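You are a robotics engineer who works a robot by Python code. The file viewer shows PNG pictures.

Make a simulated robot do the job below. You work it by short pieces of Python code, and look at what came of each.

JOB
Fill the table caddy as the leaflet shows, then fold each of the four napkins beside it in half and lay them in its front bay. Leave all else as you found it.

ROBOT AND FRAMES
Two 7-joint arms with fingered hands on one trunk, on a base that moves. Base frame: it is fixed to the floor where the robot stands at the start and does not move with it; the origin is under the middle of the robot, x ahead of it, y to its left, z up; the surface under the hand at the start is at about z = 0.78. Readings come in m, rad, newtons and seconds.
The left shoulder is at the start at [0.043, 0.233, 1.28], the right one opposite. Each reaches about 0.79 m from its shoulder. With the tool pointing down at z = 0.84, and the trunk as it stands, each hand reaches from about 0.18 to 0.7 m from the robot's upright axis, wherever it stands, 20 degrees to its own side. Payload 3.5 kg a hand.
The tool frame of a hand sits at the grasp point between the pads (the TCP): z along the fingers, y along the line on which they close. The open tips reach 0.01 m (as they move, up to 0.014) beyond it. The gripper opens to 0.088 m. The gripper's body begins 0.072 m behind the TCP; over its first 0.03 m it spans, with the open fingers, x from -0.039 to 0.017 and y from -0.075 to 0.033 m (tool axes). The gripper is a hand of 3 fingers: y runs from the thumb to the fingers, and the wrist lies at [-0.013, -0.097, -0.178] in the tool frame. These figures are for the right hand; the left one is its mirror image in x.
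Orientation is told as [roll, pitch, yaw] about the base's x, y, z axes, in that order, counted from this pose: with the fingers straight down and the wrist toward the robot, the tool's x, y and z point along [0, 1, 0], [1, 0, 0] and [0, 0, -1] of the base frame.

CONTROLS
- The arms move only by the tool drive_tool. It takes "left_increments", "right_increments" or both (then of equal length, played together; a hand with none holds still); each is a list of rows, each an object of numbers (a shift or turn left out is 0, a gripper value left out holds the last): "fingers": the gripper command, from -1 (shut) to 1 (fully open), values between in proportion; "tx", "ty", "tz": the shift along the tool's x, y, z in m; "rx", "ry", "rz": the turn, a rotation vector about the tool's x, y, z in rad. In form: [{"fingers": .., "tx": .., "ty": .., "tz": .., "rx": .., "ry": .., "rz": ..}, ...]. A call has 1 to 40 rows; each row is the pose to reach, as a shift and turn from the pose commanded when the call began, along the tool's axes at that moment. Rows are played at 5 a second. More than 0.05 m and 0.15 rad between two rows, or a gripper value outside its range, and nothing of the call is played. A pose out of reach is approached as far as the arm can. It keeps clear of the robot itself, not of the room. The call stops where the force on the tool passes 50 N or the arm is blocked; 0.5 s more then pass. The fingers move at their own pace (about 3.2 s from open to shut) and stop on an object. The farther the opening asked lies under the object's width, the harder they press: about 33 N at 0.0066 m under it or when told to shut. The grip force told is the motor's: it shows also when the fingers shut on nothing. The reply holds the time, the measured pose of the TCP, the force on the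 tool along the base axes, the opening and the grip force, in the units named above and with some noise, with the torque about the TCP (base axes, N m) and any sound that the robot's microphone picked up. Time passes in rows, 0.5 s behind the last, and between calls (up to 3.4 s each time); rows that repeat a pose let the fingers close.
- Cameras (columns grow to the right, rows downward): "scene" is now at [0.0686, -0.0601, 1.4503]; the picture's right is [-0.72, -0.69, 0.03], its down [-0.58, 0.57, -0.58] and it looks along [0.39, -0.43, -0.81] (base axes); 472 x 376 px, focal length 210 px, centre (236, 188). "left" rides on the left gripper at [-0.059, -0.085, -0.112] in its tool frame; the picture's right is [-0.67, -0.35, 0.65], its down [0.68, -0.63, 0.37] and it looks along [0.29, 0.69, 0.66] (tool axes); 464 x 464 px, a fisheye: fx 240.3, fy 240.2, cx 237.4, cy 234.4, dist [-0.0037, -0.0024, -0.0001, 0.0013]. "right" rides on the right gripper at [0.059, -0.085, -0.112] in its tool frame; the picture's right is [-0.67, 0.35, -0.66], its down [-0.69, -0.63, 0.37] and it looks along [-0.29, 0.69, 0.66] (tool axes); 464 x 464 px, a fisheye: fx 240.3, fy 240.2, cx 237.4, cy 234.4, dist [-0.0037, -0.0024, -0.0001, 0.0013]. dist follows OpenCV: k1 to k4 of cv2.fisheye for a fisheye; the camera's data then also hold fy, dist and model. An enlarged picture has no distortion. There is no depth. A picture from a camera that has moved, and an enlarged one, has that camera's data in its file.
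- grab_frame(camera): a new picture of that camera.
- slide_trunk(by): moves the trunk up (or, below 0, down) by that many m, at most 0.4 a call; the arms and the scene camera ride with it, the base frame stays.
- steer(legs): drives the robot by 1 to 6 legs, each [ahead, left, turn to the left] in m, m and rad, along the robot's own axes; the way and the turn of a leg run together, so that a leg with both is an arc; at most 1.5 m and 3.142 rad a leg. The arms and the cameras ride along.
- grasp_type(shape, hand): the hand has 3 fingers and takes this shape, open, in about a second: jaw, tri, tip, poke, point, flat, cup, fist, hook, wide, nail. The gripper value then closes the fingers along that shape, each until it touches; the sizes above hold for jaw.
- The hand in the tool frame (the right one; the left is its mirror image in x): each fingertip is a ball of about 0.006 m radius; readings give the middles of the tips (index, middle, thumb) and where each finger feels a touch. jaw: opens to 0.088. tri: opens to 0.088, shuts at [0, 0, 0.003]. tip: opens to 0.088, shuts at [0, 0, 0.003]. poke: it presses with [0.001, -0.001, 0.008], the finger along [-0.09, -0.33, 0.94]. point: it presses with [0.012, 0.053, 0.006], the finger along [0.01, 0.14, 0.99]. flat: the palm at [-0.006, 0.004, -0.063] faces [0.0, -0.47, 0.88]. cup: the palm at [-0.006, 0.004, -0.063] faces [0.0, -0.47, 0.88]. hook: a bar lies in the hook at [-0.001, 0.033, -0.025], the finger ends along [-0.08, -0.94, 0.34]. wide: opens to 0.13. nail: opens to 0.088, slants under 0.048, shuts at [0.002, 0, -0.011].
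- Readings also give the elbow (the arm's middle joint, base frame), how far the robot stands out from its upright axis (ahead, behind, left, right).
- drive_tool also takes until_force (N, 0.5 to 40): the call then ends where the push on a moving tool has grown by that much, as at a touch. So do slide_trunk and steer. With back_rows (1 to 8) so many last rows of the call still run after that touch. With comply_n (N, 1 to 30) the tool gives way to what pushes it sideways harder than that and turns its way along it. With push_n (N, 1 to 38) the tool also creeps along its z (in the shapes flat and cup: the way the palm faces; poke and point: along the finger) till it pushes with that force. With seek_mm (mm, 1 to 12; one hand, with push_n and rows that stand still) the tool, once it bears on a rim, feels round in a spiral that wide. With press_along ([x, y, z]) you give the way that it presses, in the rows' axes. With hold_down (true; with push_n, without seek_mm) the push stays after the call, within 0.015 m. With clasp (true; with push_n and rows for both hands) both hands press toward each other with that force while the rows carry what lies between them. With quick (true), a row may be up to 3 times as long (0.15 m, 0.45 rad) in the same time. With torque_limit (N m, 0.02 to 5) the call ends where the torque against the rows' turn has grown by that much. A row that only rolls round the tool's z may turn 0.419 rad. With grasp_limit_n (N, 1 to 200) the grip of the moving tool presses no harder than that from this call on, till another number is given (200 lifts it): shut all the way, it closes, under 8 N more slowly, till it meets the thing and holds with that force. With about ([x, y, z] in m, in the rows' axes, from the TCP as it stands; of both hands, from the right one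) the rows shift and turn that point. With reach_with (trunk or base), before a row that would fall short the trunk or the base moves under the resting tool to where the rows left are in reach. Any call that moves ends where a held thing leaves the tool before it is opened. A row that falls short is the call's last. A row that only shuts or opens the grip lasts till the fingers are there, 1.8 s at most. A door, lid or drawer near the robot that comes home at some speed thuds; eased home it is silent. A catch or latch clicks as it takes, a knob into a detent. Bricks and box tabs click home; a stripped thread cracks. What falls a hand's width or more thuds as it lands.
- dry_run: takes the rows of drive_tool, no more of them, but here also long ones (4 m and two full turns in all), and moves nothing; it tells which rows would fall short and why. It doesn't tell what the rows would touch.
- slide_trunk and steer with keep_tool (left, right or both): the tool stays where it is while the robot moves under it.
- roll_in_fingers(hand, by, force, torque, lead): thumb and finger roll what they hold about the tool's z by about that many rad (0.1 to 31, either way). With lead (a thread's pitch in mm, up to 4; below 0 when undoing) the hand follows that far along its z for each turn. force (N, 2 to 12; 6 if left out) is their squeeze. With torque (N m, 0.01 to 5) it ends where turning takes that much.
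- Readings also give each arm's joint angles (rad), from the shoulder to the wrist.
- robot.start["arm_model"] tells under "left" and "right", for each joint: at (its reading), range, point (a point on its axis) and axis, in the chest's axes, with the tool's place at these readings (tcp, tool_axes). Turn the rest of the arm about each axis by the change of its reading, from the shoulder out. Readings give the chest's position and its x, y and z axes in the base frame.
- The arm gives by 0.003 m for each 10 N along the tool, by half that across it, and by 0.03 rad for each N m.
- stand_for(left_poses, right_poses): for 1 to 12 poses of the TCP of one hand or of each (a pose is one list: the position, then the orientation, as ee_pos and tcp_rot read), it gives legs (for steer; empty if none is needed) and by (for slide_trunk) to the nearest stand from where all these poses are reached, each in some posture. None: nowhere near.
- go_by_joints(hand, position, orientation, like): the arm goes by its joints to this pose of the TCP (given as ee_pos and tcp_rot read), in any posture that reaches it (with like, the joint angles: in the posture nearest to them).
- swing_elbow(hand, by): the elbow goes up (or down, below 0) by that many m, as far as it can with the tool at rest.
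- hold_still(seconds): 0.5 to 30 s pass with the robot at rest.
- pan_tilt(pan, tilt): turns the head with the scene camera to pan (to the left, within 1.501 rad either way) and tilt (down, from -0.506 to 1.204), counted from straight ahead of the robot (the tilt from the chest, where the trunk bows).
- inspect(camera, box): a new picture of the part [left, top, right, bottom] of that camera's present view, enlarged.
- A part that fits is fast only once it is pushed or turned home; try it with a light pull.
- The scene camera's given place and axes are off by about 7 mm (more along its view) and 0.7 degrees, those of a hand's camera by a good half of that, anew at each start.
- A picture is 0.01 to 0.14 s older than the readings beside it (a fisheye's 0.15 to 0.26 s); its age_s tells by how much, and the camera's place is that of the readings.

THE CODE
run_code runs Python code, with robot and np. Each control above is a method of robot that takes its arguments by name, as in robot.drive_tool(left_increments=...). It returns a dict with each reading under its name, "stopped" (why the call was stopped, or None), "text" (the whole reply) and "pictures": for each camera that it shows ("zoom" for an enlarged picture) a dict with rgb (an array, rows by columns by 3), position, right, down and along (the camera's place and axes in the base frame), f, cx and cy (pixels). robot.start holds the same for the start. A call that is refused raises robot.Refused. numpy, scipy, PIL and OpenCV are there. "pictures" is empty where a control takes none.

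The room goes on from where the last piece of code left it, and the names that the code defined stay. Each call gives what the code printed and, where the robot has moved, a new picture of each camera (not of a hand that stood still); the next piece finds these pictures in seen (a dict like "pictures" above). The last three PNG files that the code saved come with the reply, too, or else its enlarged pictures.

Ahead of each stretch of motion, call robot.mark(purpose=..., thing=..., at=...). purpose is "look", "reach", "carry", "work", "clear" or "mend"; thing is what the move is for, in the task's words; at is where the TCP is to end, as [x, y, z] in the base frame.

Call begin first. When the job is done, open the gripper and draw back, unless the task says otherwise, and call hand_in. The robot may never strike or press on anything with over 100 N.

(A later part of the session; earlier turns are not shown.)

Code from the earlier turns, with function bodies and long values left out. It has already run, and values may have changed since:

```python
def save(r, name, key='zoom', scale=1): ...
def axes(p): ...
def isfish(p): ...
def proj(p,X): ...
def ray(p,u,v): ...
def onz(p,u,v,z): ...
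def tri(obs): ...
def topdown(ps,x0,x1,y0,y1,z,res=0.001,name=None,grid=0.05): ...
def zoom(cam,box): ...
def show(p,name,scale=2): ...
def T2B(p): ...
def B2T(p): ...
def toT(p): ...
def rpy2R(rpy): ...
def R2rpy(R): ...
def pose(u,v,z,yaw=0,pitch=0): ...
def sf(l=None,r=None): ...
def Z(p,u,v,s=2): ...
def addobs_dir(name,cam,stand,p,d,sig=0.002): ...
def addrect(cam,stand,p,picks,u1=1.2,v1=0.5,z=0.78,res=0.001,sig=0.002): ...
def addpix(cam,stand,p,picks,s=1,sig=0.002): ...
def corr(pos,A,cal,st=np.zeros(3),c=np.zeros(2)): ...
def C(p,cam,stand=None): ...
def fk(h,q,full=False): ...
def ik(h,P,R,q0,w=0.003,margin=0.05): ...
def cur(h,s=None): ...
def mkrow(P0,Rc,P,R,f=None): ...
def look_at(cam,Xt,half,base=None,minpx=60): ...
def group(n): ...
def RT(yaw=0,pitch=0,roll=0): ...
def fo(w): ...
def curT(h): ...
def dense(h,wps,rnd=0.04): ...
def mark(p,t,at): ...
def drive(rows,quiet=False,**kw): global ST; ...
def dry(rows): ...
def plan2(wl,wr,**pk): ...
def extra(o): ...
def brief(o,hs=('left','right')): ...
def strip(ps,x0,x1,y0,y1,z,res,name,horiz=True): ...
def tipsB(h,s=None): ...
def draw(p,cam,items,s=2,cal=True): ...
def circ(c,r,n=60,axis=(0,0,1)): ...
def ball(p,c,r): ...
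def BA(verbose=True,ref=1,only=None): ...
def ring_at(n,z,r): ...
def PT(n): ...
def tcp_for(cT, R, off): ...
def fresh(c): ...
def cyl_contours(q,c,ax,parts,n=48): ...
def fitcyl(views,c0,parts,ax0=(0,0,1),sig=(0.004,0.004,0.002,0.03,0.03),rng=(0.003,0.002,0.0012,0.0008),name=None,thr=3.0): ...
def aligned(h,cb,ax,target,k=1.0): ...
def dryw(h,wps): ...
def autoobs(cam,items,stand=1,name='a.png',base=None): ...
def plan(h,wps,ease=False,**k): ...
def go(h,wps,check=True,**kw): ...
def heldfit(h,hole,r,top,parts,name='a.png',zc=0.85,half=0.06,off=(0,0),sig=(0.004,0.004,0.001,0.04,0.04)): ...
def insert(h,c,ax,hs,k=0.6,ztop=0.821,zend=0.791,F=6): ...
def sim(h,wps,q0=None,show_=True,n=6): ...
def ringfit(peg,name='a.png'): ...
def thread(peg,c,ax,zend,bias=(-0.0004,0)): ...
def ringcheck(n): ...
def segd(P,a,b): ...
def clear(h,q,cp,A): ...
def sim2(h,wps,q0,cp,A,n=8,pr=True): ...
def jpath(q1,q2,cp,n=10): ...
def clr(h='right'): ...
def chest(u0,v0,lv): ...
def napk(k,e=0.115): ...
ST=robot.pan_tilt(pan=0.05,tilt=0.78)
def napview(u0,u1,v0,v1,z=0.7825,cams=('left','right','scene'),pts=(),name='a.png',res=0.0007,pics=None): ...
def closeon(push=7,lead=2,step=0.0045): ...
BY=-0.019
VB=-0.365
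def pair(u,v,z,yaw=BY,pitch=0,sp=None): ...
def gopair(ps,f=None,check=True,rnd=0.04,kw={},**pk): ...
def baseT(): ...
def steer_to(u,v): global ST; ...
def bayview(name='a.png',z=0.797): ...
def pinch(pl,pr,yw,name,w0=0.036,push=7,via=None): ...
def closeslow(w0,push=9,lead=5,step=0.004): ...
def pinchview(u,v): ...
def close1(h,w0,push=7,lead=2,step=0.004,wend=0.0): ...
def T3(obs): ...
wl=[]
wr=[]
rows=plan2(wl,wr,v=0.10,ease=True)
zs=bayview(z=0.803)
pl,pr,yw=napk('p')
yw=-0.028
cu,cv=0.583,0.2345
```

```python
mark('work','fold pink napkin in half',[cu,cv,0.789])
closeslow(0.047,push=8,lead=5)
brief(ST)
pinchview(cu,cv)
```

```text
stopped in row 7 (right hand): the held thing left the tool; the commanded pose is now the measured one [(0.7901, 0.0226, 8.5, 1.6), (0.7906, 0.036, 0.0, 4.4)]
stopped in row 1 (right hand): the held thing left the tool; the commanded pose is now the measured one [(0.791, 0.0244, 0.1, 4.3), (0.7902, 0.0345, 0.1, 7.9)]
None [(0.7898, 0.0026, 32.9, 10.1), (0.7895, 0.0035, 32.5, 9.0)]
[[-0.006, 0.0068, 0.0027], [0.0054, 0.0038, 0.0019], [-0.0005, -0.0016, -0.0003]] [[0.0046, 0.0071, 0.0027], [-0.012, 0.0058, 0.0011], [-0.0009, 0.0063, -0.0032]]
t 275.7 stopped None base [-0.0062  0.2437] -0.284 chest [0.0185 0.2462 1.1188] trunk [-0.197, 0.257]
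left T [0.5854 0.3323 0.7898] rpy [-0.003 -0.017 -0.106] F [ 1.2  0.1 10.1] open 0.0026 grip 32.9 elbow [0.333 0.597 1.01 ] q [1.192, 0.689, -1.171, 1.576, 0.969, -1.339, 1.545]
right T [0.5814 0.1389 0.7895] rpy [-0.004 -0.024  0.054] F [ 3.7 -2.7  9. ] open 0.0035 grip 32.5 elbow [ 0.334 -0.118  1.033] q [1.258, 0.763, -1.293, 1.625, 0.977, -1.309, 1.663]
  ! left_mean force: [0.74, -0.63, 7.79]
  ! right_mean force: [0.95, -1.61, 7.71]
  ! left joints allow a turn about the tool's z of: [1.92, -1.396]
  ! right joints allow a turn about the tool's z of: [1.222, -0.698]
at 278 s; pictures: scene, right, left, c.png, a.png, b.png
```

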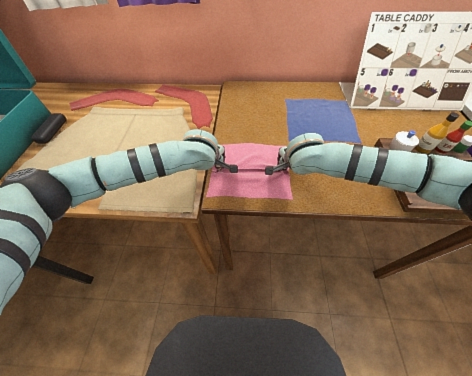

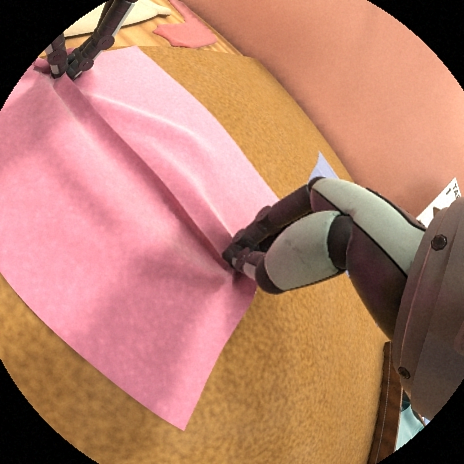

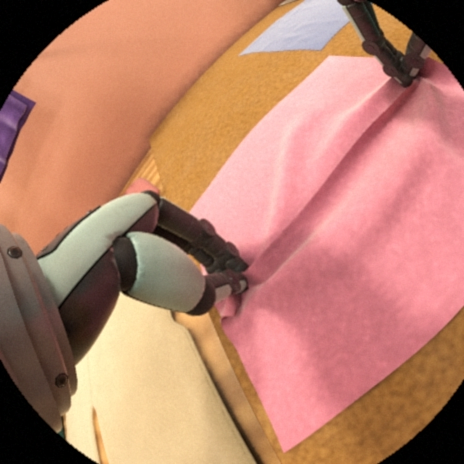

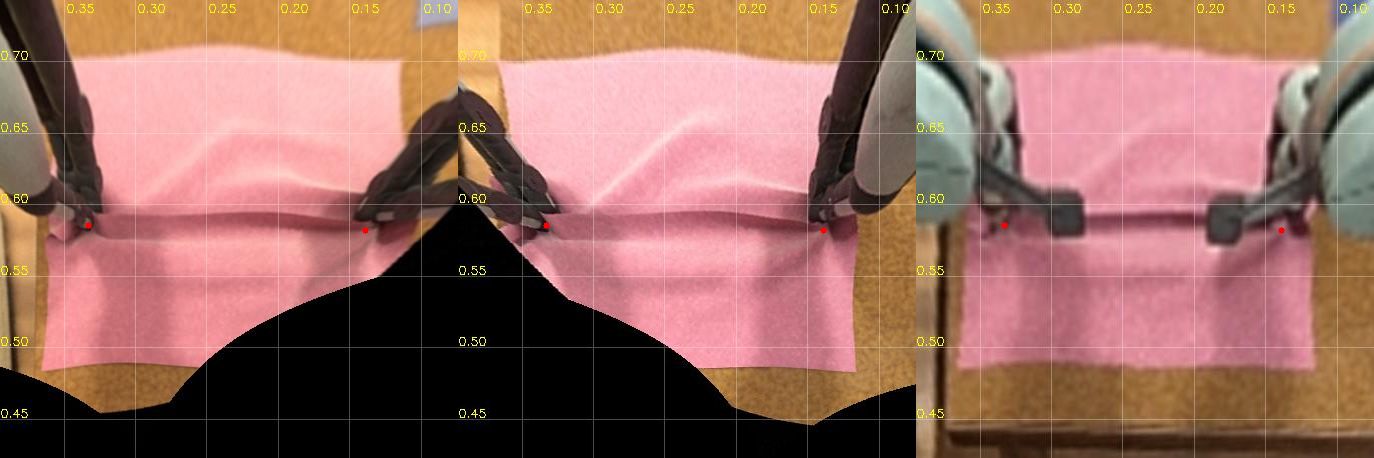

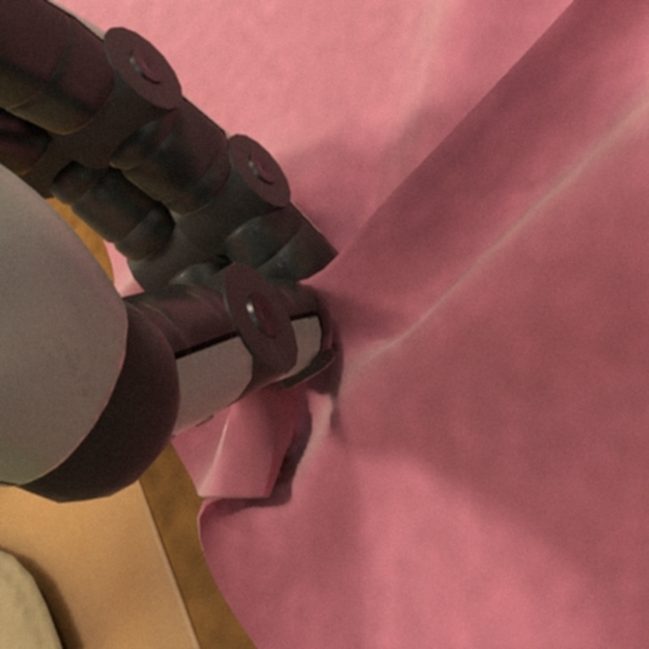

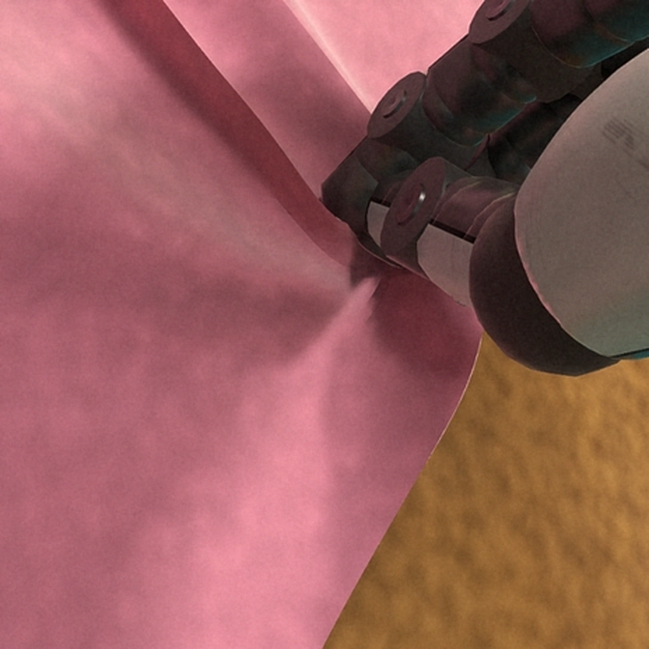

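```python
show(look_at('left',curT('right')[0],0.03,fresh('left'),minpx=50),'a.png',1.4)
show(look_at('right',curT('left')[0],0.03,fresh('right'),minpx=50),'b.png',1.4)
show(look_at('scene',curT('right')[0],0.05,fresh('scene'),minpx=40),'c.png',1.4)
print(ST['text'])
```

```text
clock: 275.7
left_ee_pos: [0.6549, 0.1556, 0.7898]
left_tcp_rot: [-0.003, -0.017, -0.389]
left_wrist_force: [1.2, -0.2, 10.1]
left_mean force: [0.74, -0.63, 7.79]
left_wrist_torque: [0.01, 0.03, 0.0]
left_opening: 0.0026
left_grasp_force: 32.9
left_shape: jaw
left_fingertips: [[-0.006, 0.0068, 0.0027], [0.0054, 0.0038, 0.0019], [-0.0005, -0.0016, -0.0003]]
left_joint angles: [1.192, 0.689, -1.171, 1.576, 0.969, -1.339, 1.545]
left_elbow: [0.486, 0.48, 1.01]
right_ee_pos: [0.597, -0.029, 0.7895]
right_tcp_rot: [-0.004, -0.024, -0.229]
right_wrist_force: [2.8, -3.6, 9.0]
right_mean force: [0.95, -1.61, 7.71]
right_wrist_torque: [0.17, 0.25, -0.11]
right_opening: 0.0035
right_grasp_force: 32.5
right_shape: jaw
right_fingertips: [[0.0046, 0.0071, 0.0027], [-0.012, 0.0058, 0.0011], [-0.0009, 0.0063, -0.0032]]
right_joint angles: [1.258, 0.763, -1.293, 1.625, 0.977, -1.309, 1.663]
right_elbow: [0.288, -0.207, 1.033]
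left joints allow a turn about the tool's z of: [1.92, -1.396]
right joints allow a turn about the tool's z of: [1.222, -0.698]
trunk travel left (down, up): [-0.197, 0.257]
robot x, y, heading: [0.0621, 0.2357, -0.284]
stands out: [0.63, 0.26, 0.42, 0.43]
chest position: [0.0865, 0.2312, 1.1188]
chest axes: [[0.9447, -0.2761, -0.1768], [0.2806, 0.9598, 0.0001], [0.1697, -0.0497, 0.9842]]
head pan, tilt: [0.052, 0.782]
at 278 s; pictures: a.png, b.png, c.png
```

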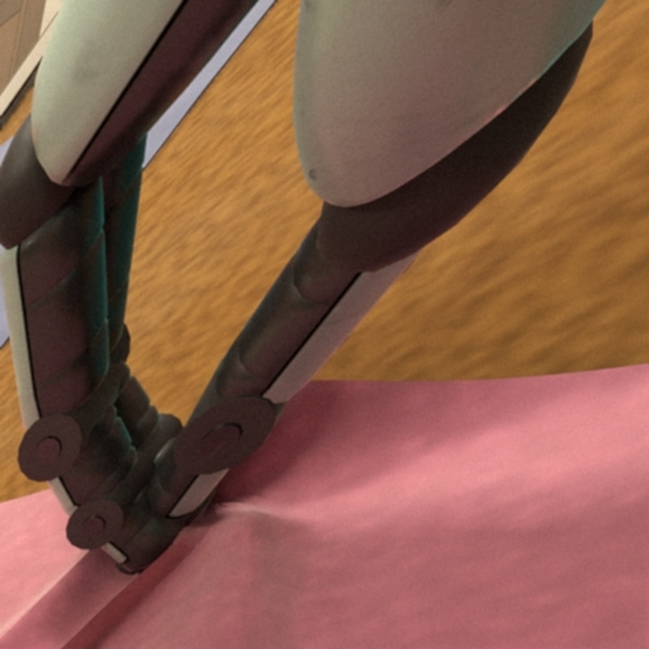

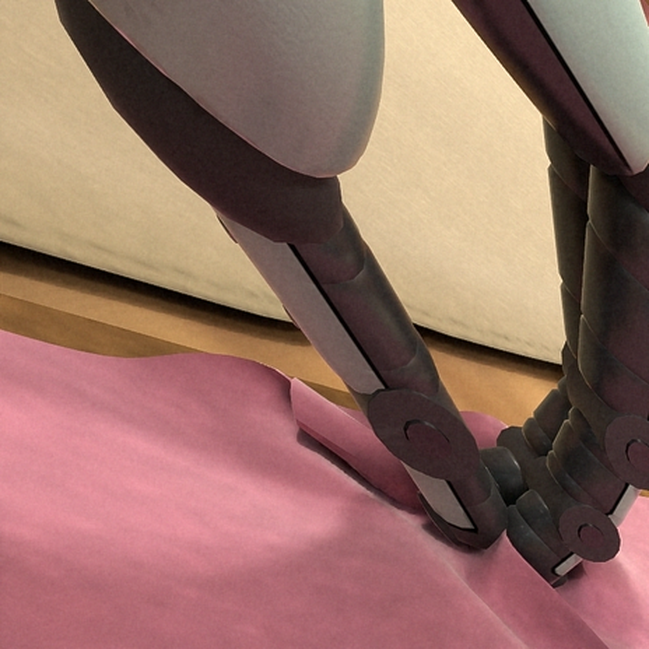

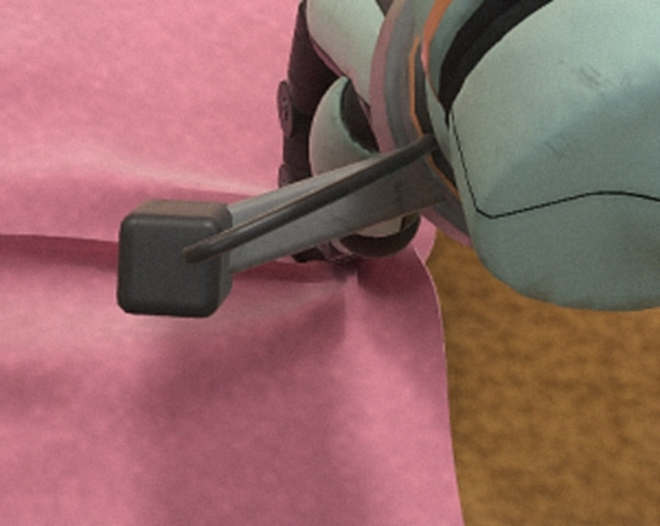

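```python
mark('work','fold pink napkin in half',[cu,cv,0.94])
pl,pr=curT('left')[0],curT('right')[0]
SP=float(np.linalg.norm((pl-pr)[:2])); yw=-np.arctan2(pl[0]-pr[0],pl[1]-pr[1]); c=(pl+pr)/2; print(SP,yw,c)
gopair([pair(c[0],c[1],0.817,yaw=-0.026,pitch=-0.02)],v=0.06,ease=True)
print(ST['left_fingertips'],ST['right_fingertips'])
pinchview(cu,cv)
```

```text
0.19346723236765448 -0.020933247627648515 [0.5834 0.2356 0.7896]
DRY {'left': 3, 'right': 3} every row is in reach
t 279.2 stopped None base [-0.0062  0.2437] -0.284 chest [0.0205 0.2461 1.1186] trunk [-0.197, 0.257]
left T [0.586  0.3318 0.8137] rpy [-0.002 -0.021 -0.106] F [-0.4 -1.4  0.9] open 0.0 grip 32.9 elbow [0.336 0.601 1.021] q [1.222, 0.714, -1.148, 1.625, 1.025, -1.4, 1.559]
right T [0.5801 0.1392 0.8141] rpy [-0.003 -0.009  0.054] F [-0.3 -1.3  0.4] open 0.0006 grip 33.3 elbow [ 0.337 -0.123  1.047] q [1.295, 0.791, -1.271, 1.67, 1.063, -1.368, 1.663]
  ! left joints allow a turn about the tool's z of: [1.92, -1.222]
  ! right joints allow a turn about the tool's z of: [1.047, -2.094]
[[-0.0061, 0.0064, 0.003], [0.0106, 0.0014, 0.0017], [-0.0006, 0.0004, 0.0005]] [[0.0049, 0.0068, 0.0034], [-0.0103, 0.0069, 0.0029], [-0.0001, 0.0074, -0.0027]]
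at 279 s; pictures: scene, right, left, c.png, a.png, b.png
```

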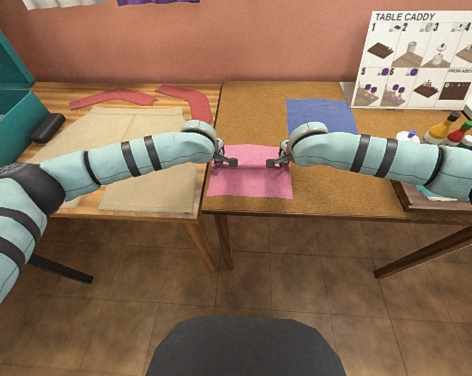

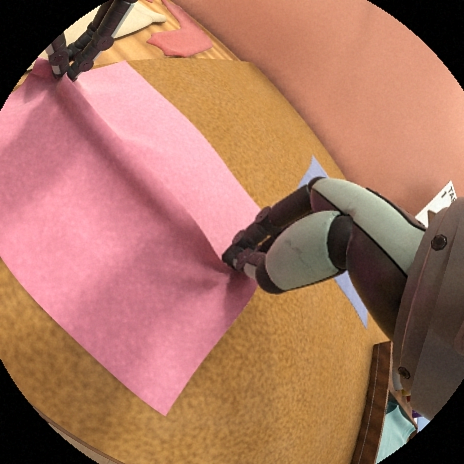

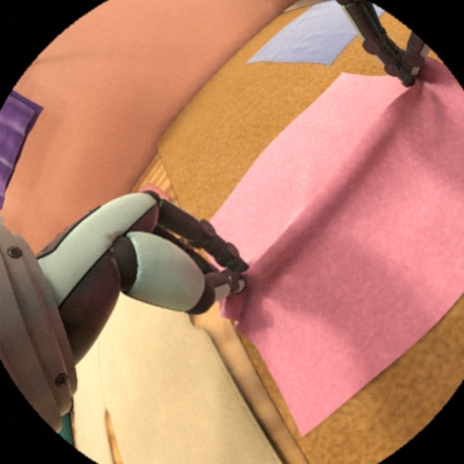

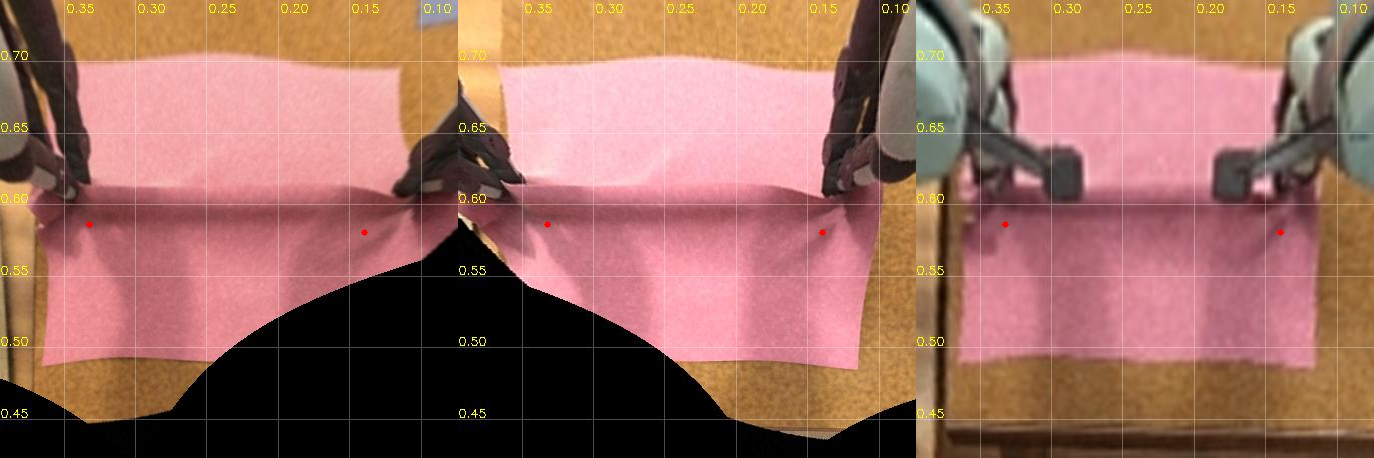

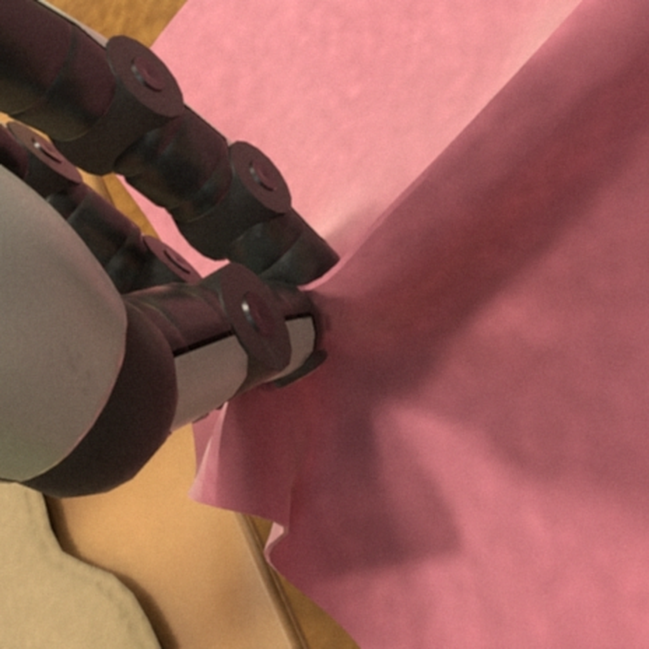

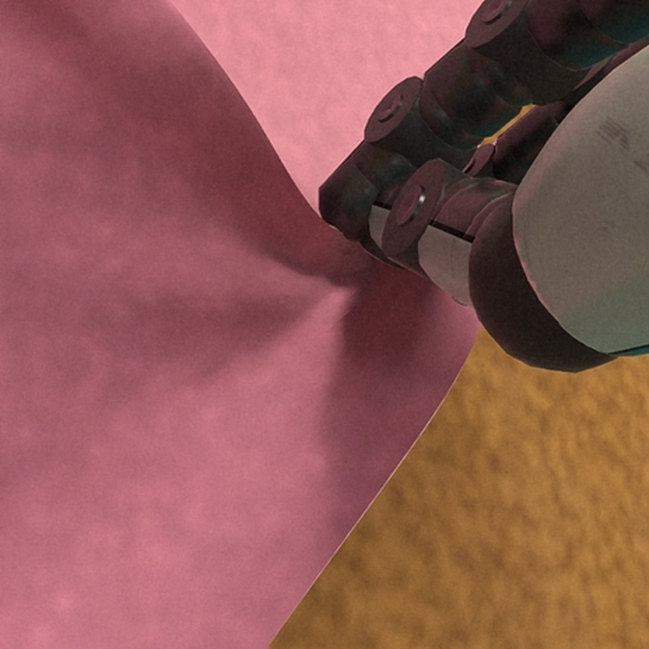

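```python
b=baseT()
mark('work','fold pink napkin in half',[b[0]+0.43,b[1],0.95])
gopair([pair(c[0],c[1],0.935,yaw=-0.026),pair(0.52,b[1],0.955,yaw=-0.02),pair(b[0]+0.43,b[1],0.95,yaw=-0.01)],v=0.11,rnd=0.04,ease=True)
```

```text
DRY {'left': 10, 'right': 10} every row is in reach
t 281.7 stopped None base [-0.0062  0.2437] -0.284 chest [0.0199 0.2463 1.1183] trunk [-0.197, 0.257]
left T [0.425  0.3404 0.9491] rpy [ 0.002  0.003 -0.092] F [-0.3 -1.4  2.1] open 0.0 grip 32.6 elbow [0.33  0.649 1.125] q [1.489, 0.998, -1.161, 2.367, 1.569, -1.95, 2.213]
right T [0.4227 0.1465 0.9488] rpy [ 0.002 -0.005  0.072] F [ 1.1 -0.1  1.3] open 0.0006 grip 33.2 elbow [ 0.326 -0.16   1.15 ] q [1.583, 1.042, -1.272, 2.389, 1.534, -1.857, 2.243]
  ! left joints allow a turn about the tool's z of: [2.618, -0.524]
  ! right joints allow a turn about the tool's z of: [0.524, -2.618]
at 282 s; pictures: scene, right, left
```

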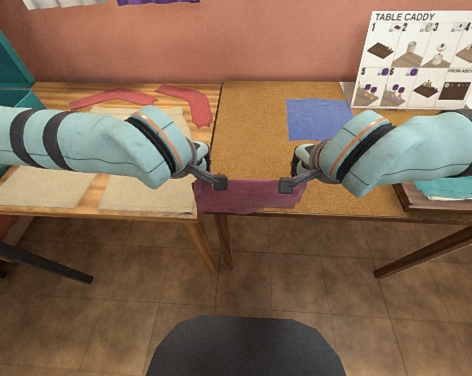

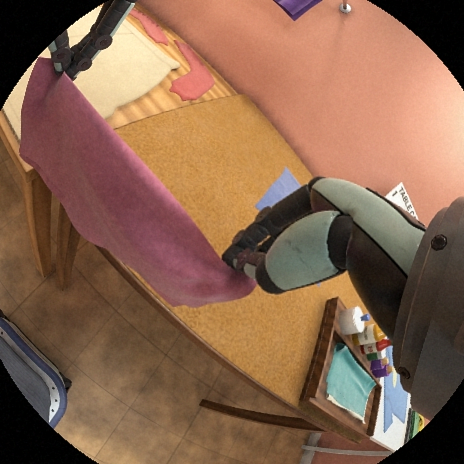

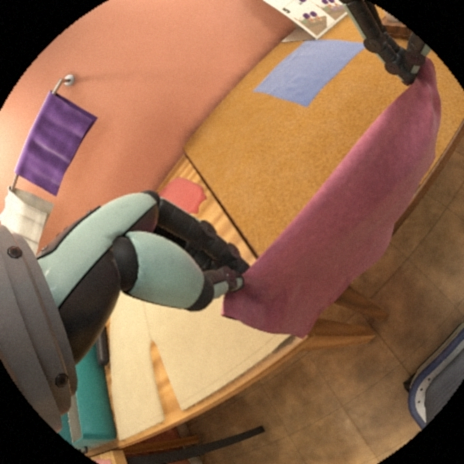

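```python
mark('carry','pink napkin to the front bay',[0.40,VB,0.95])
steer_to(-0.03,VB)
pL=fresh('left'); pR=fresh('right'); pS=fresh('scene')
zl=look_at('left',[0.40,VB,0.86],0.15,pL); zr=look_at('right',[0.40,VB,0.86],0.15,pR); zs=look_at('scene',[0.42,VB,0.86],0.17,pS)
show(zl,'a.png',1.5); show(zr,'b.png',1.5); show(zs,'c.png',1.5)
```

```text
t 286.3 stopped None base [-0.0299 -0.3632] -0.28 chest [-0.0038 -0.363   1.1183] trunk [-0.197, 0.258]
left T [ 0.4014 -0.2692  0.9492] rpy [ 0.     0.005 -0.091] F [ 0.4 -2.7  0.9] open 0.0 grip 32.8 elbow [0.307 0.038 1.126] q [1.491, 0.997, -1.161, 2.365, 1.571, -1.948, 2.213]
right T [ 0.399  -0.4625  0.9489] rpy [ 0.002 -0.004  0.074] F [1.2 1.  2.1] open 0.0 grip 33.2 elbow [ 0.302 -0.771  1.15 ] q [1.583, 1.042, -1.272, 2.388, 1.534, -1.855, 2.241]
at 286 s; pictures: scene, right, left, a.png, b.png, c.png
```

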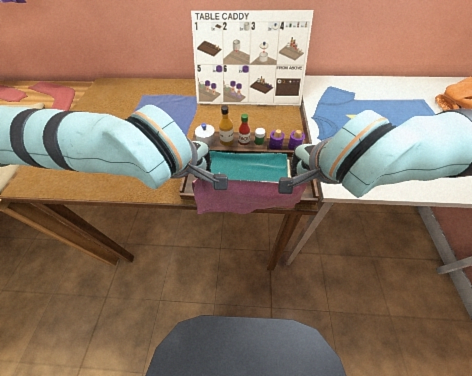

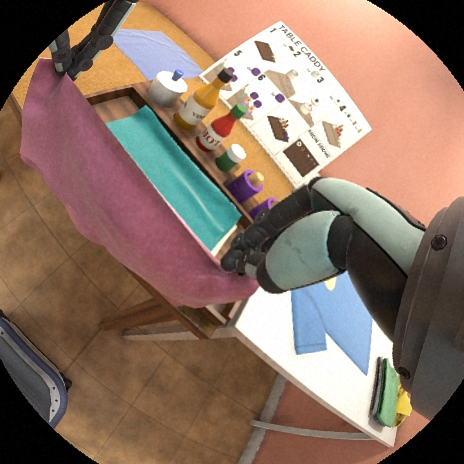

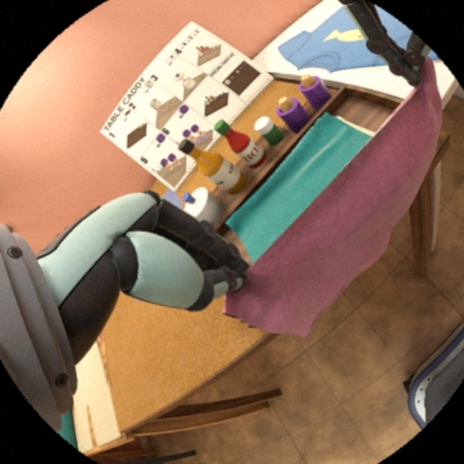

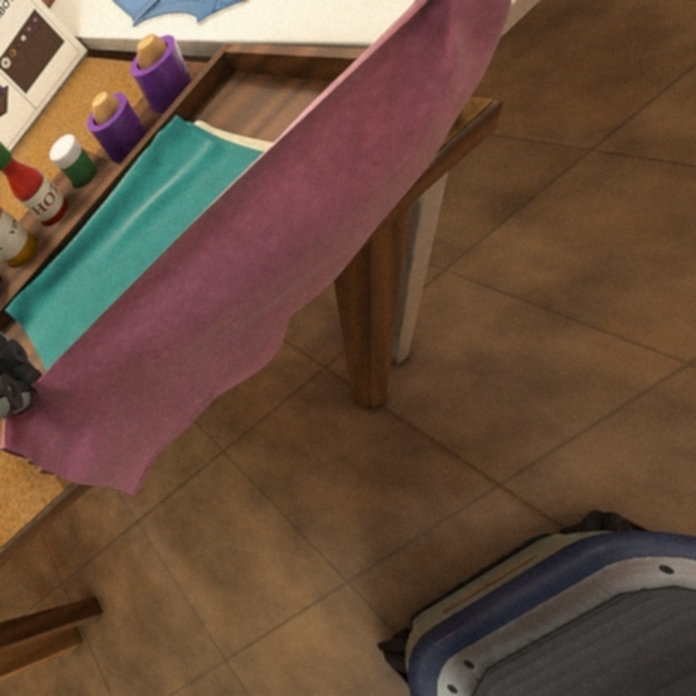

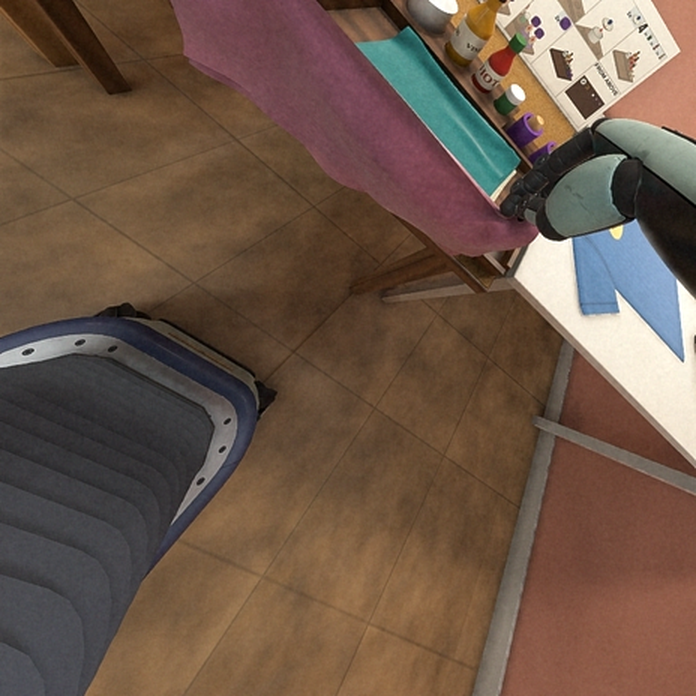

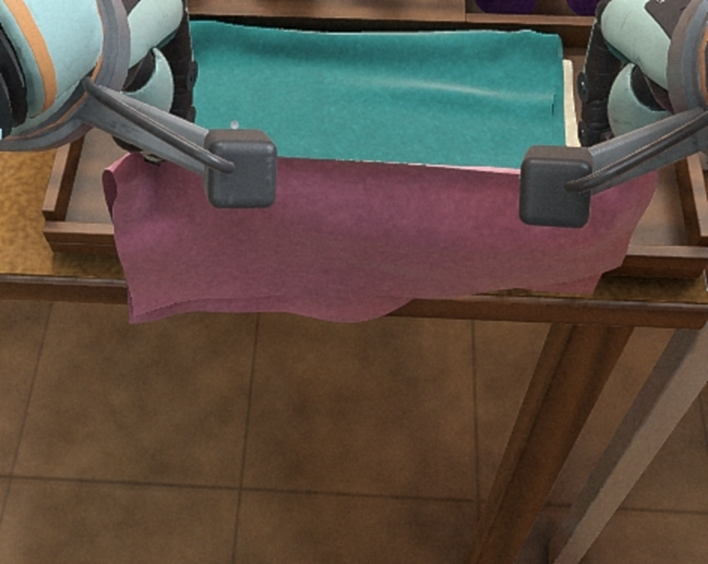

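```python
mark('carry','pink napkin into the front bay',[0.563,VB,0.835])
gopair([pair(0.405,VB,0.905),pair(0.475,VB,0.888),pair(0.54,VB,0.858)],v=0.07,rnd=0.04,ease=True)
zs=bayview(z=0.805); show(zs,'b.png',1.6)
```

```text
DRY {'left': 8, 'right': 8} every row is in reach
t 288.3 stopped None base [-0.0299 -0.3632] -0.28 chest [-0.0032 -0.3648  1.1183] trunk [-0.197, 0.258]
left T [ 0.5413 -0.2702  0.8579] rpy [ 0.002  0.002 -0.101] F [ 0.7 -2.2  2.4] open 0.0 grip 33.0 elbow [0.313 0.008 1.053] q [1.297, 0.812, -1.152, 1.775, 1.176, -1.52, 1.644]
right T [ 0.538  -0.4628  0.8582] rpy [ 0.003 -0.002  0.065] F [-1.5  0.7  0.7] open 0.0 grip 33.0 elbow [ 0.317 -0.741  1.076] q [1.382, 0.846, -1.271, 1.796, 1.187, -1.468, 1.738]
  ! left joints allow a turn about the tool's z of: [2.443, -1.047]
  ! right joints allow a turn about the tool's z of: [1.047, -2.443]
at 288 s; pictures: scene, right, left, a.png, b.png
```

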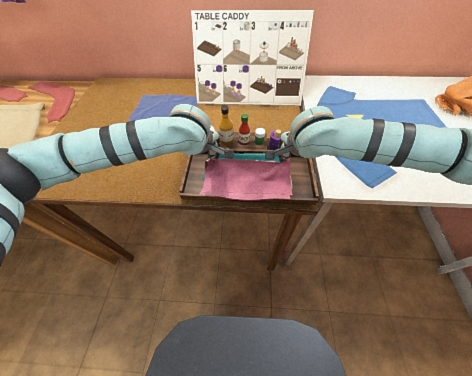

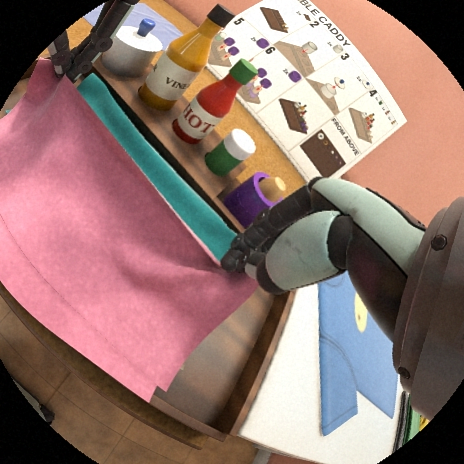

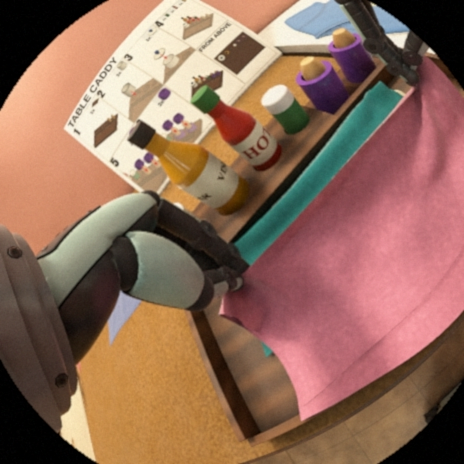

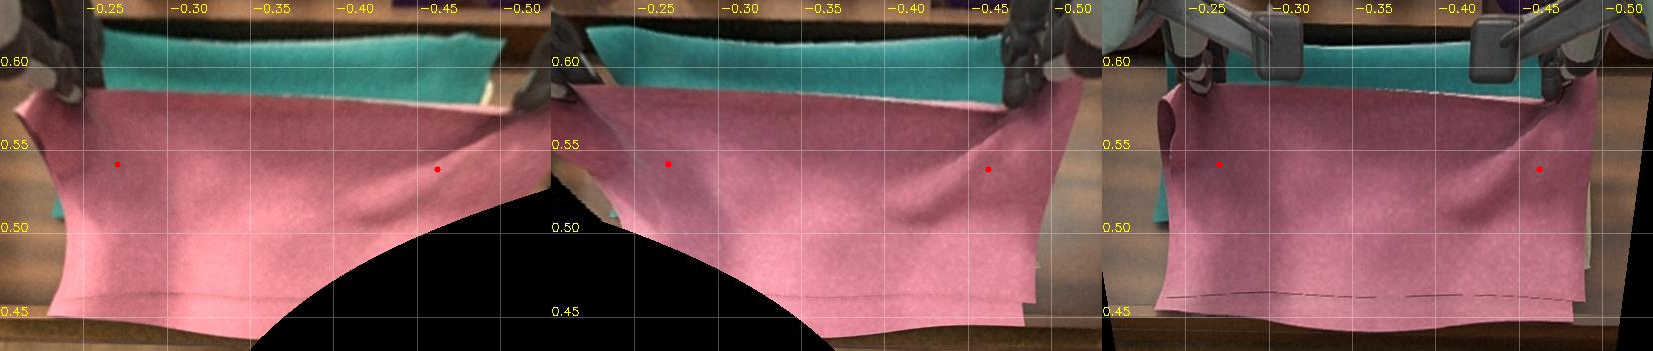

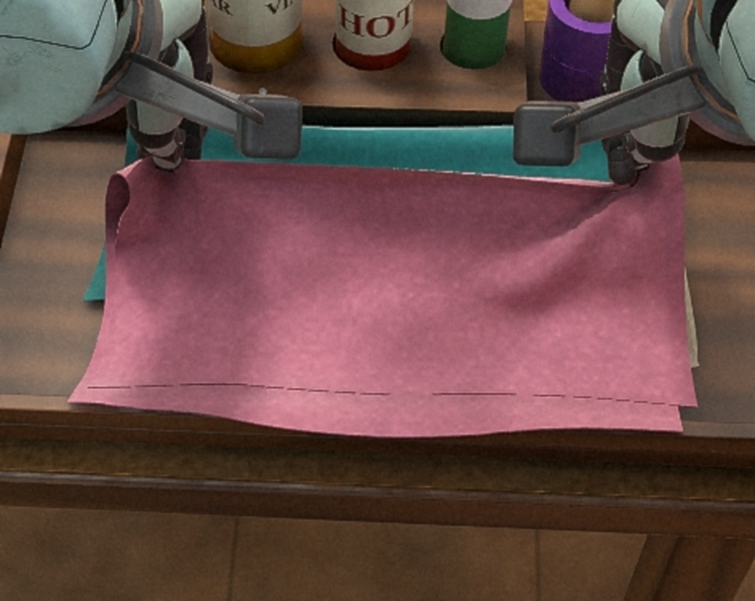

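```python
gopair([pair(0.562,VB,0.856),pair(0.576,VB,0.836)],v=0.05,rnd=0.012,ease=True)
zs=bayview(z=0.805); show(zs,'b.png',1.6)
```

```text
DRY {'left': 4, 'right': 4} every row is in reach
t 289.6 stopped None base [-0.0299 -0.3632] -0.28 chest [-0.0033 -0.3648  1.1183] trunk [-0.197, 0.258]
left T [ 0.5778 -0.2684  0.8367] rpy [ 0.003  0.    -0.101] F [-0.7 -2.5  1. ] open 0.0 grip 33.0 elbow [ 0.318 -0.009  1.041] q [1.288, 0.742, -1.15, 1.583, 1.126, -1.396, 1.503]
right T [ 0.5737 -0.4616  0.8354] rpy [-0.002  0.004  0.058] F [0.2 0.2 2.2] open 0.0 grip 32.8 elbow [ 0.324 -0.72   1.062] q [1.367, 0.763, -1.271, 1.597, 1.147, -1.367, 1.613]
  ! left joints allow a turn about the tool's z of: [1.92, -1.222]
  ! right joints allow a turn about the tool's z of: [1.222, -1.92]
at 290 s; pictures: scene, right, left, a.png, b.png
```

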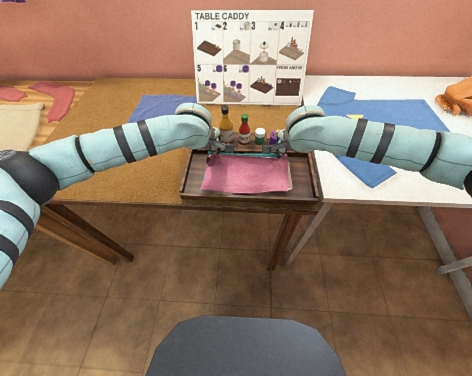

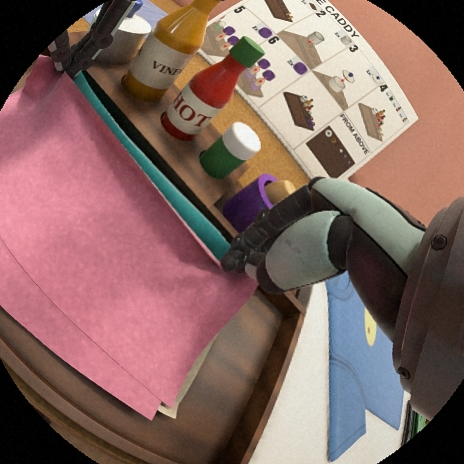

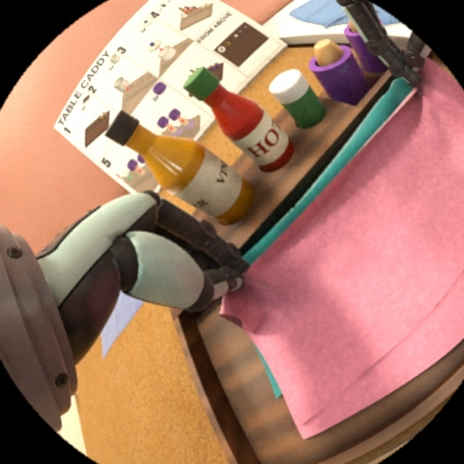

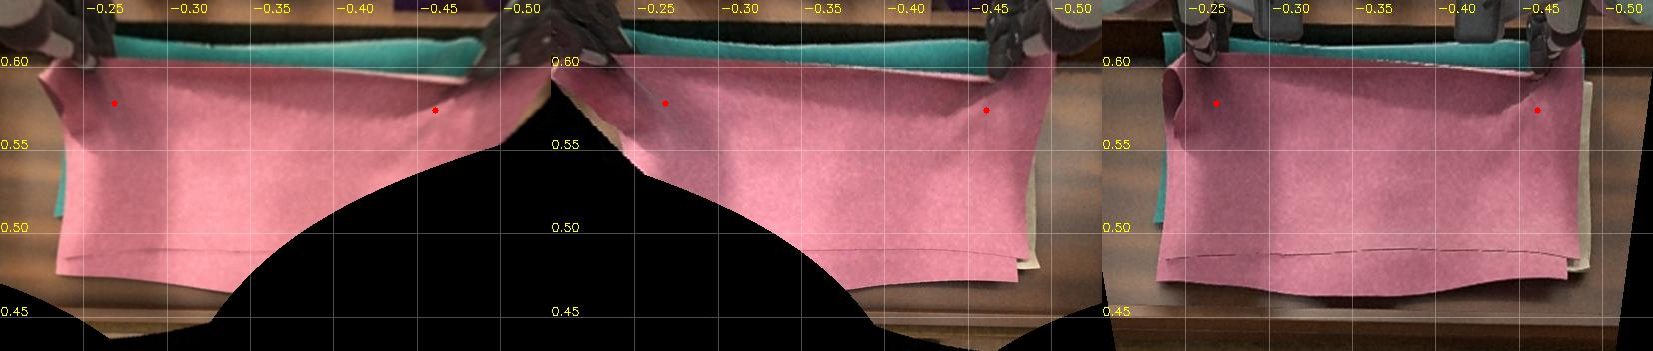

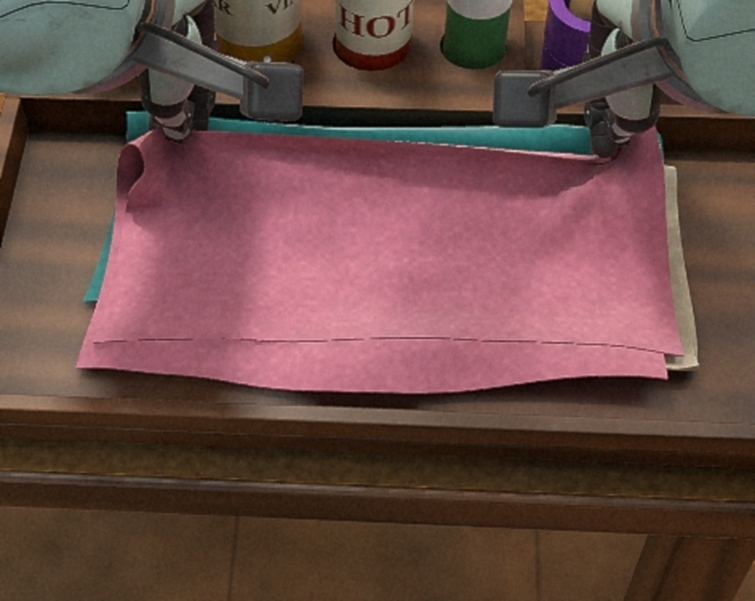

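```python
def release(seq,yaw=BY,v=VB):
    rows={}
    for i,h in enumerate(('left','right')):
        P0,Rc=cur(h); rr=[]; prev=None
        for (u,z,p,f) in seq:
            pt,R=pair(u,v,z,yaw=yaw,pitch=p)[i]
            r=mkrow(P0,Rc,T2B(pt),R); r['fingers']=f
            if prev is None: prev={k:0.0 for k in r}; prev['fingers']=-1
            rr+= [{k:float((prev[k]+r[k])/2) for k in r}, r]; prev=r
        rows[h]=rr
    if dry(rows): drive(rows)
mark('clear','pink napkin',[0.586,VB,0.84])
release([(0.577,0.836,-0.05,fo(0.012)),(0.581,0.835,-0.12,fo(0.024)),(0.586,0.838,-0.2,fo(0.026))])
zs=bayview(z=0.805); show(zs,'b.png',1.6)
print(ST['left_fingertips'],ST['right_fingertips'])
```

```text
DRY {'left': 6, 'right': 6} every row is in reach
t 291.4 stopped None base [-0.0299 -0.3632] -0.28 chest [-0.0033 -0.3648  1.1183] trunk [-0.197, 0.258]
left T [ 0.588  -0.2675  0.8374] rpy [-0.007 -0.199 -0.092] F [-1.  -1.9  0.9] open 0.0261 grip 0.0 elbow [0.306 0.003 1.024] q [1.21, 0.759, -1.141, 1.669, 0.822, -1.321, 1.616]
right T [ 0.5846 -0.4626  0.8386] rpy [-0.003 -0.204  0.06 ] F [-0.9 -1.9  1.4] open 0.0241 grip 0.0 elbow [ 0.316 -0.731  1.049] q [1.312, 0.785, -1.286, 1.684, 0.84, -1.325, 1.756]
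  ! left joints allow a turn about the tool's z of: [0.698, -1.92]
  ! right joints allow a turn about the tool's z of: [1.745, -0.698]
[[-0.0045, 0.0187, 0.0028], [0.009, 0.0193, 0.003], [0.0006, -0.0187, 0.0016]] [[0.0055, 0.0184, 0.0039], [-0.0087, 0.0189, 0.0035], [-0.0003, -0.02, 0.0029]]
at 291 s; pictures: scene, right, left, a.png, b.png
```

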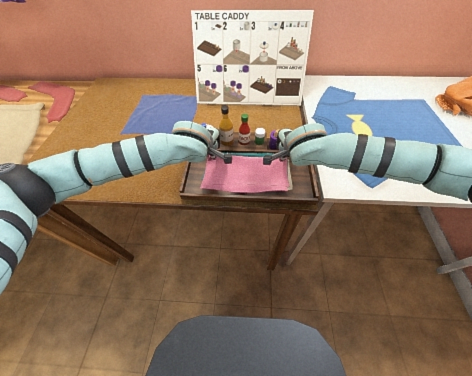

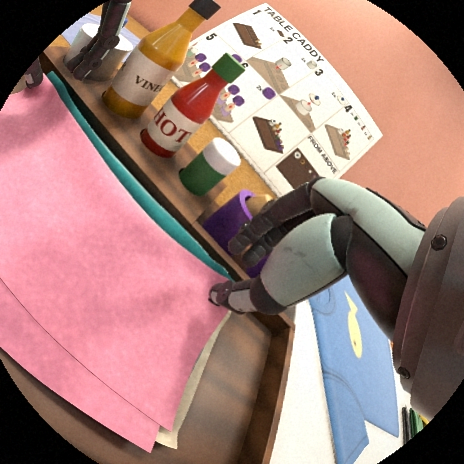

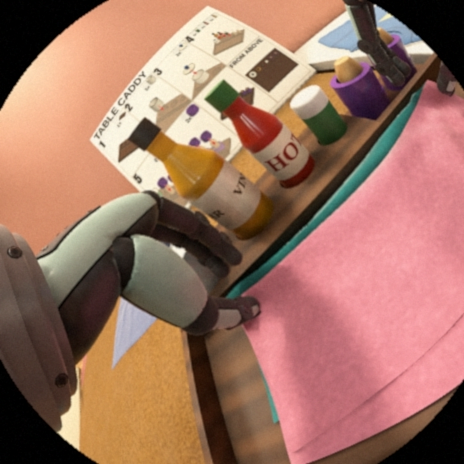

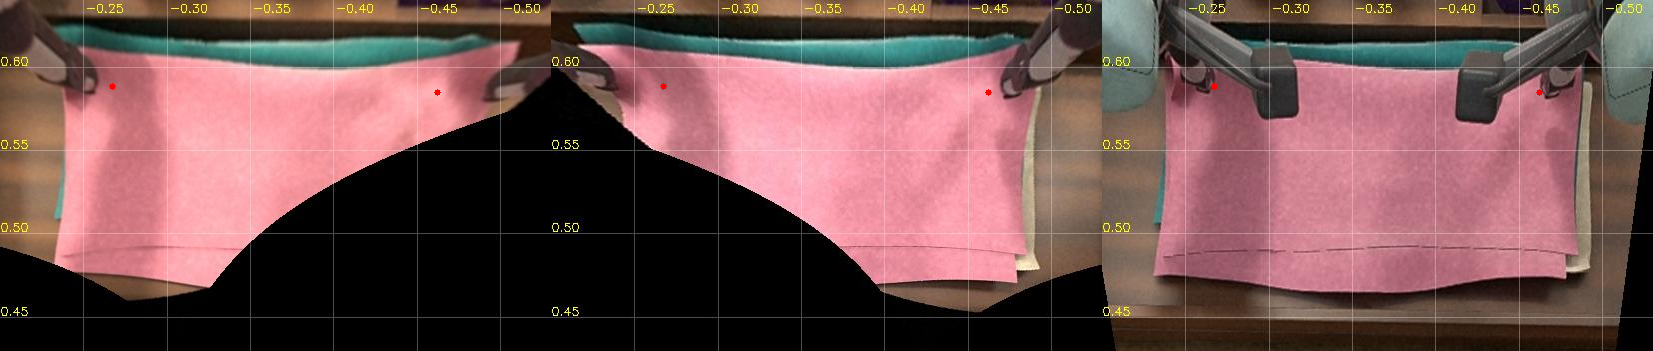

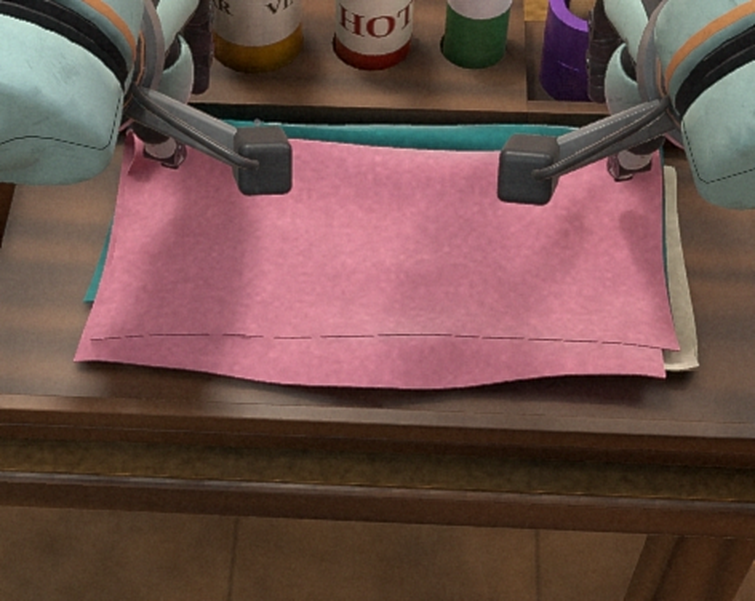

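```python
mark('clear','pink napkin',[0.53,VB,0.975])
wl=[];wr=[]
for (u,z,p,f) in [(0.575,0.87,-0.18,fo(0.028)),(0.54,0.975,0.0,fo(0.047))]:
    a,b=pair(u,VB,z,pitch=p); wl.append((a[0],a[1],f,0.03)); wr.append((b[0],b[1],f,0.03))
rows=plan2(wl,wr,v=0.13,ease=True)
if dry(rows): drive(rows)
zs=bayview(z=0.806); show(zs,'b.png',1.6)
show(look_at('right',[0.58,-0.26,0.81],0.06,fresh('right')),'c.png',1.5)
pl,pr,yw=napk('b'); print(pl,pr,yw)
for u0 in (0.19,0.21):
  for v0 in (-0.03,0.02):
    cp,A=chest(u0,v0,-0.136); print('stand',u0,v0)
    for i,h in enumerate(('left','right')):
        sim2(h,[pair(0.846,-0.027,0.85,yaw=yw)[i],pair(0.846,-0.027,0.79,yaw=yw)[i]],ST[h+'_joint angles'],cp,A)
```

```text
DRY {'left': 8, 'right': 8} every row is in reach
t 293.3 stopped None base [-0.0299 -0.3632] -0.28 chest [-0.003  -0.3649  1.1177] trunk [-0.197, 0.258]
left T [ 0.5414 -0.2686  0.9751] rpy [ 0.003 -0.002 -0.104] F [-1.4 -0.6  0.5] open 0.0455 grip 0.0 elbow [0.321 0.012 1.116] q [1.494, 0.89, -1.049, 1.826, 1.497, -1.717, 1.658]
right T [ 0.5384 -0.4624  0.9747] rpy [ 0.004 -0.002  0.06 ] F [-0.3  0.3 -1.1] open 0.0458 grip 0.2 elbow [ 0.32  -0.743  1.144] q [1.595, 0.93, -1.19, 1.84, 1.511, -1.639, 1.735]
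  ! left joints allow a turn about the tool's z of: [2.269, -1.571]
  ! right joints allow a turn about the tool's z of: [1.571, -2.269]
[0.847  0.0687 0.7822] [ 0.8424 -0.1229  0.7821] -0.02409186251998377
stand 0.19 -0.03
[0.848 0.07  0.85 ] q [ 1.34  0.64 -1.09  1.31  1.17 -1.31  1.28] err 0.0 elbow [0.553 0.298 1.043] min ('cam', 0.241, 0.213)
[0.848 0.07  0.79 ] q [ 1.27  0.58 -1.13  1.21  1.05 -1.17  1.25] err 0.0 elbow [0.547 0.287 1.014] min ('cam', 0.218, 0.206)
[ 0.844 -0.124  0.85 ] q [ 1.42  0.67 -1.23  1.34  1.2  -1.28  1.41] err 0.0 elbow [ 0.558 -0.354  1.065] min ('fore', 0.058, 0.058)
[ 0.844 -0.124  0.79 ] q [ 1.34  0.61 -1.27  1.24  1.08 -1.15  1.39] err 0.0 elbow [ 0.553 -0.343  1.034] min ('fore', 0.019, 0.032)
stand 0.19 0.02
[0.848 0.07  0.85 ] q [ 1.4   0.52 -1.12  1.22  1.15 -1.34  1.34] err 0.0 elbow [0.563 0.307 1.044] min ('cam', 0.241, 0.213)
[0.848 0.07  0.79 ] q [ 1.33  0.45 -1.17  1.11  1.03 -1.19  1.31] err 0.0 elbow [0.556 0.296 1.016] min ('cam', 0.218, 0.206)
[ 0.844 -0.124  0.85 ] q [ 1.37  0.79 -1.21  1.4   1.21 -1.23  1.33] err 0.0 elbow [ 0.544 -0.341  1.066] min ('fore', 0.062, 0.058)
[ 0.844 -0.124  0.79 ] q [ 1.29  0.72 -1.24  1.3   1.09 -1.1   1.31] err 0.0 elbow [ 0.54  -0.329  1.035] min ('fore', 0.025, 0.032)
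stand 0.21 -0.03
[0.848 0.07  0.85 ] q [ 1.32  0.69 -1.1   1.43  1.16 -1.36  1.37] err 0.0 elbow [0.568 0.312 1.042] min ('cam', 0.241, 0.213)
[0.848 0.07  0.79 ] q [ 1.24  0.62 -1.14  1.33  1.03 -1.22  1.34] err 0.0 elbow [0.561 0.302 1.012] min ('cam', 0.218, 0.206)
[ 0.844 -0.124  0.85 ] q [ 1.4   0.72 -1.24  1.45  1.19 -1.32  1.5 ] err 0.0 elbow [ 0.574 -0.367  1.066] min ('fore', 0.057, 0.058)
[ 0.844 -0.124  0.79 ] q [ 1.32  0.65 -1.28  1.36  1.05 -1.2   1.48] err 0.0 elbow [ 0.569 -0.357  1.034] min ('fore', 0.016, 0.032)
stand 0.21 0.02
[0.848 0.07  0.85 ] q [ 1.38  0.56 -1.13  1.34  1.15 -1.39  1.43] err 0.0 elbow [0.58  0.321 1.042] min ('cam', 0.241, 0.213)
[0.848 0.07  0.79 ] q [ 1.3   0.5  -1.18  1.24  1.02 -1.25  1.4 ] err 0.0 elbow [0.572 0.311 1.014] min ('cam', 0.218, 0.206)
[ 0.844 -0.124  0.85 ] q [ 1.35  0.84 -1.22  1.51  1.2  -1.26  1.41] err 0.0 elbow [ 0.558 -0.353  1.068] min ('fore', 0.06, 0.058)
[ 0.844 -0.124  0.79 ] q [ 1.27  0.77 -1.25  1.41  1.06 -1.15  1.4 ] err 0.0 elbow [ 0.554 -0.343  1.036] min ('fore', 0.02, 0.032)
at 293 s; pictures: scene, right, left, a.png, b.png, c.png
```

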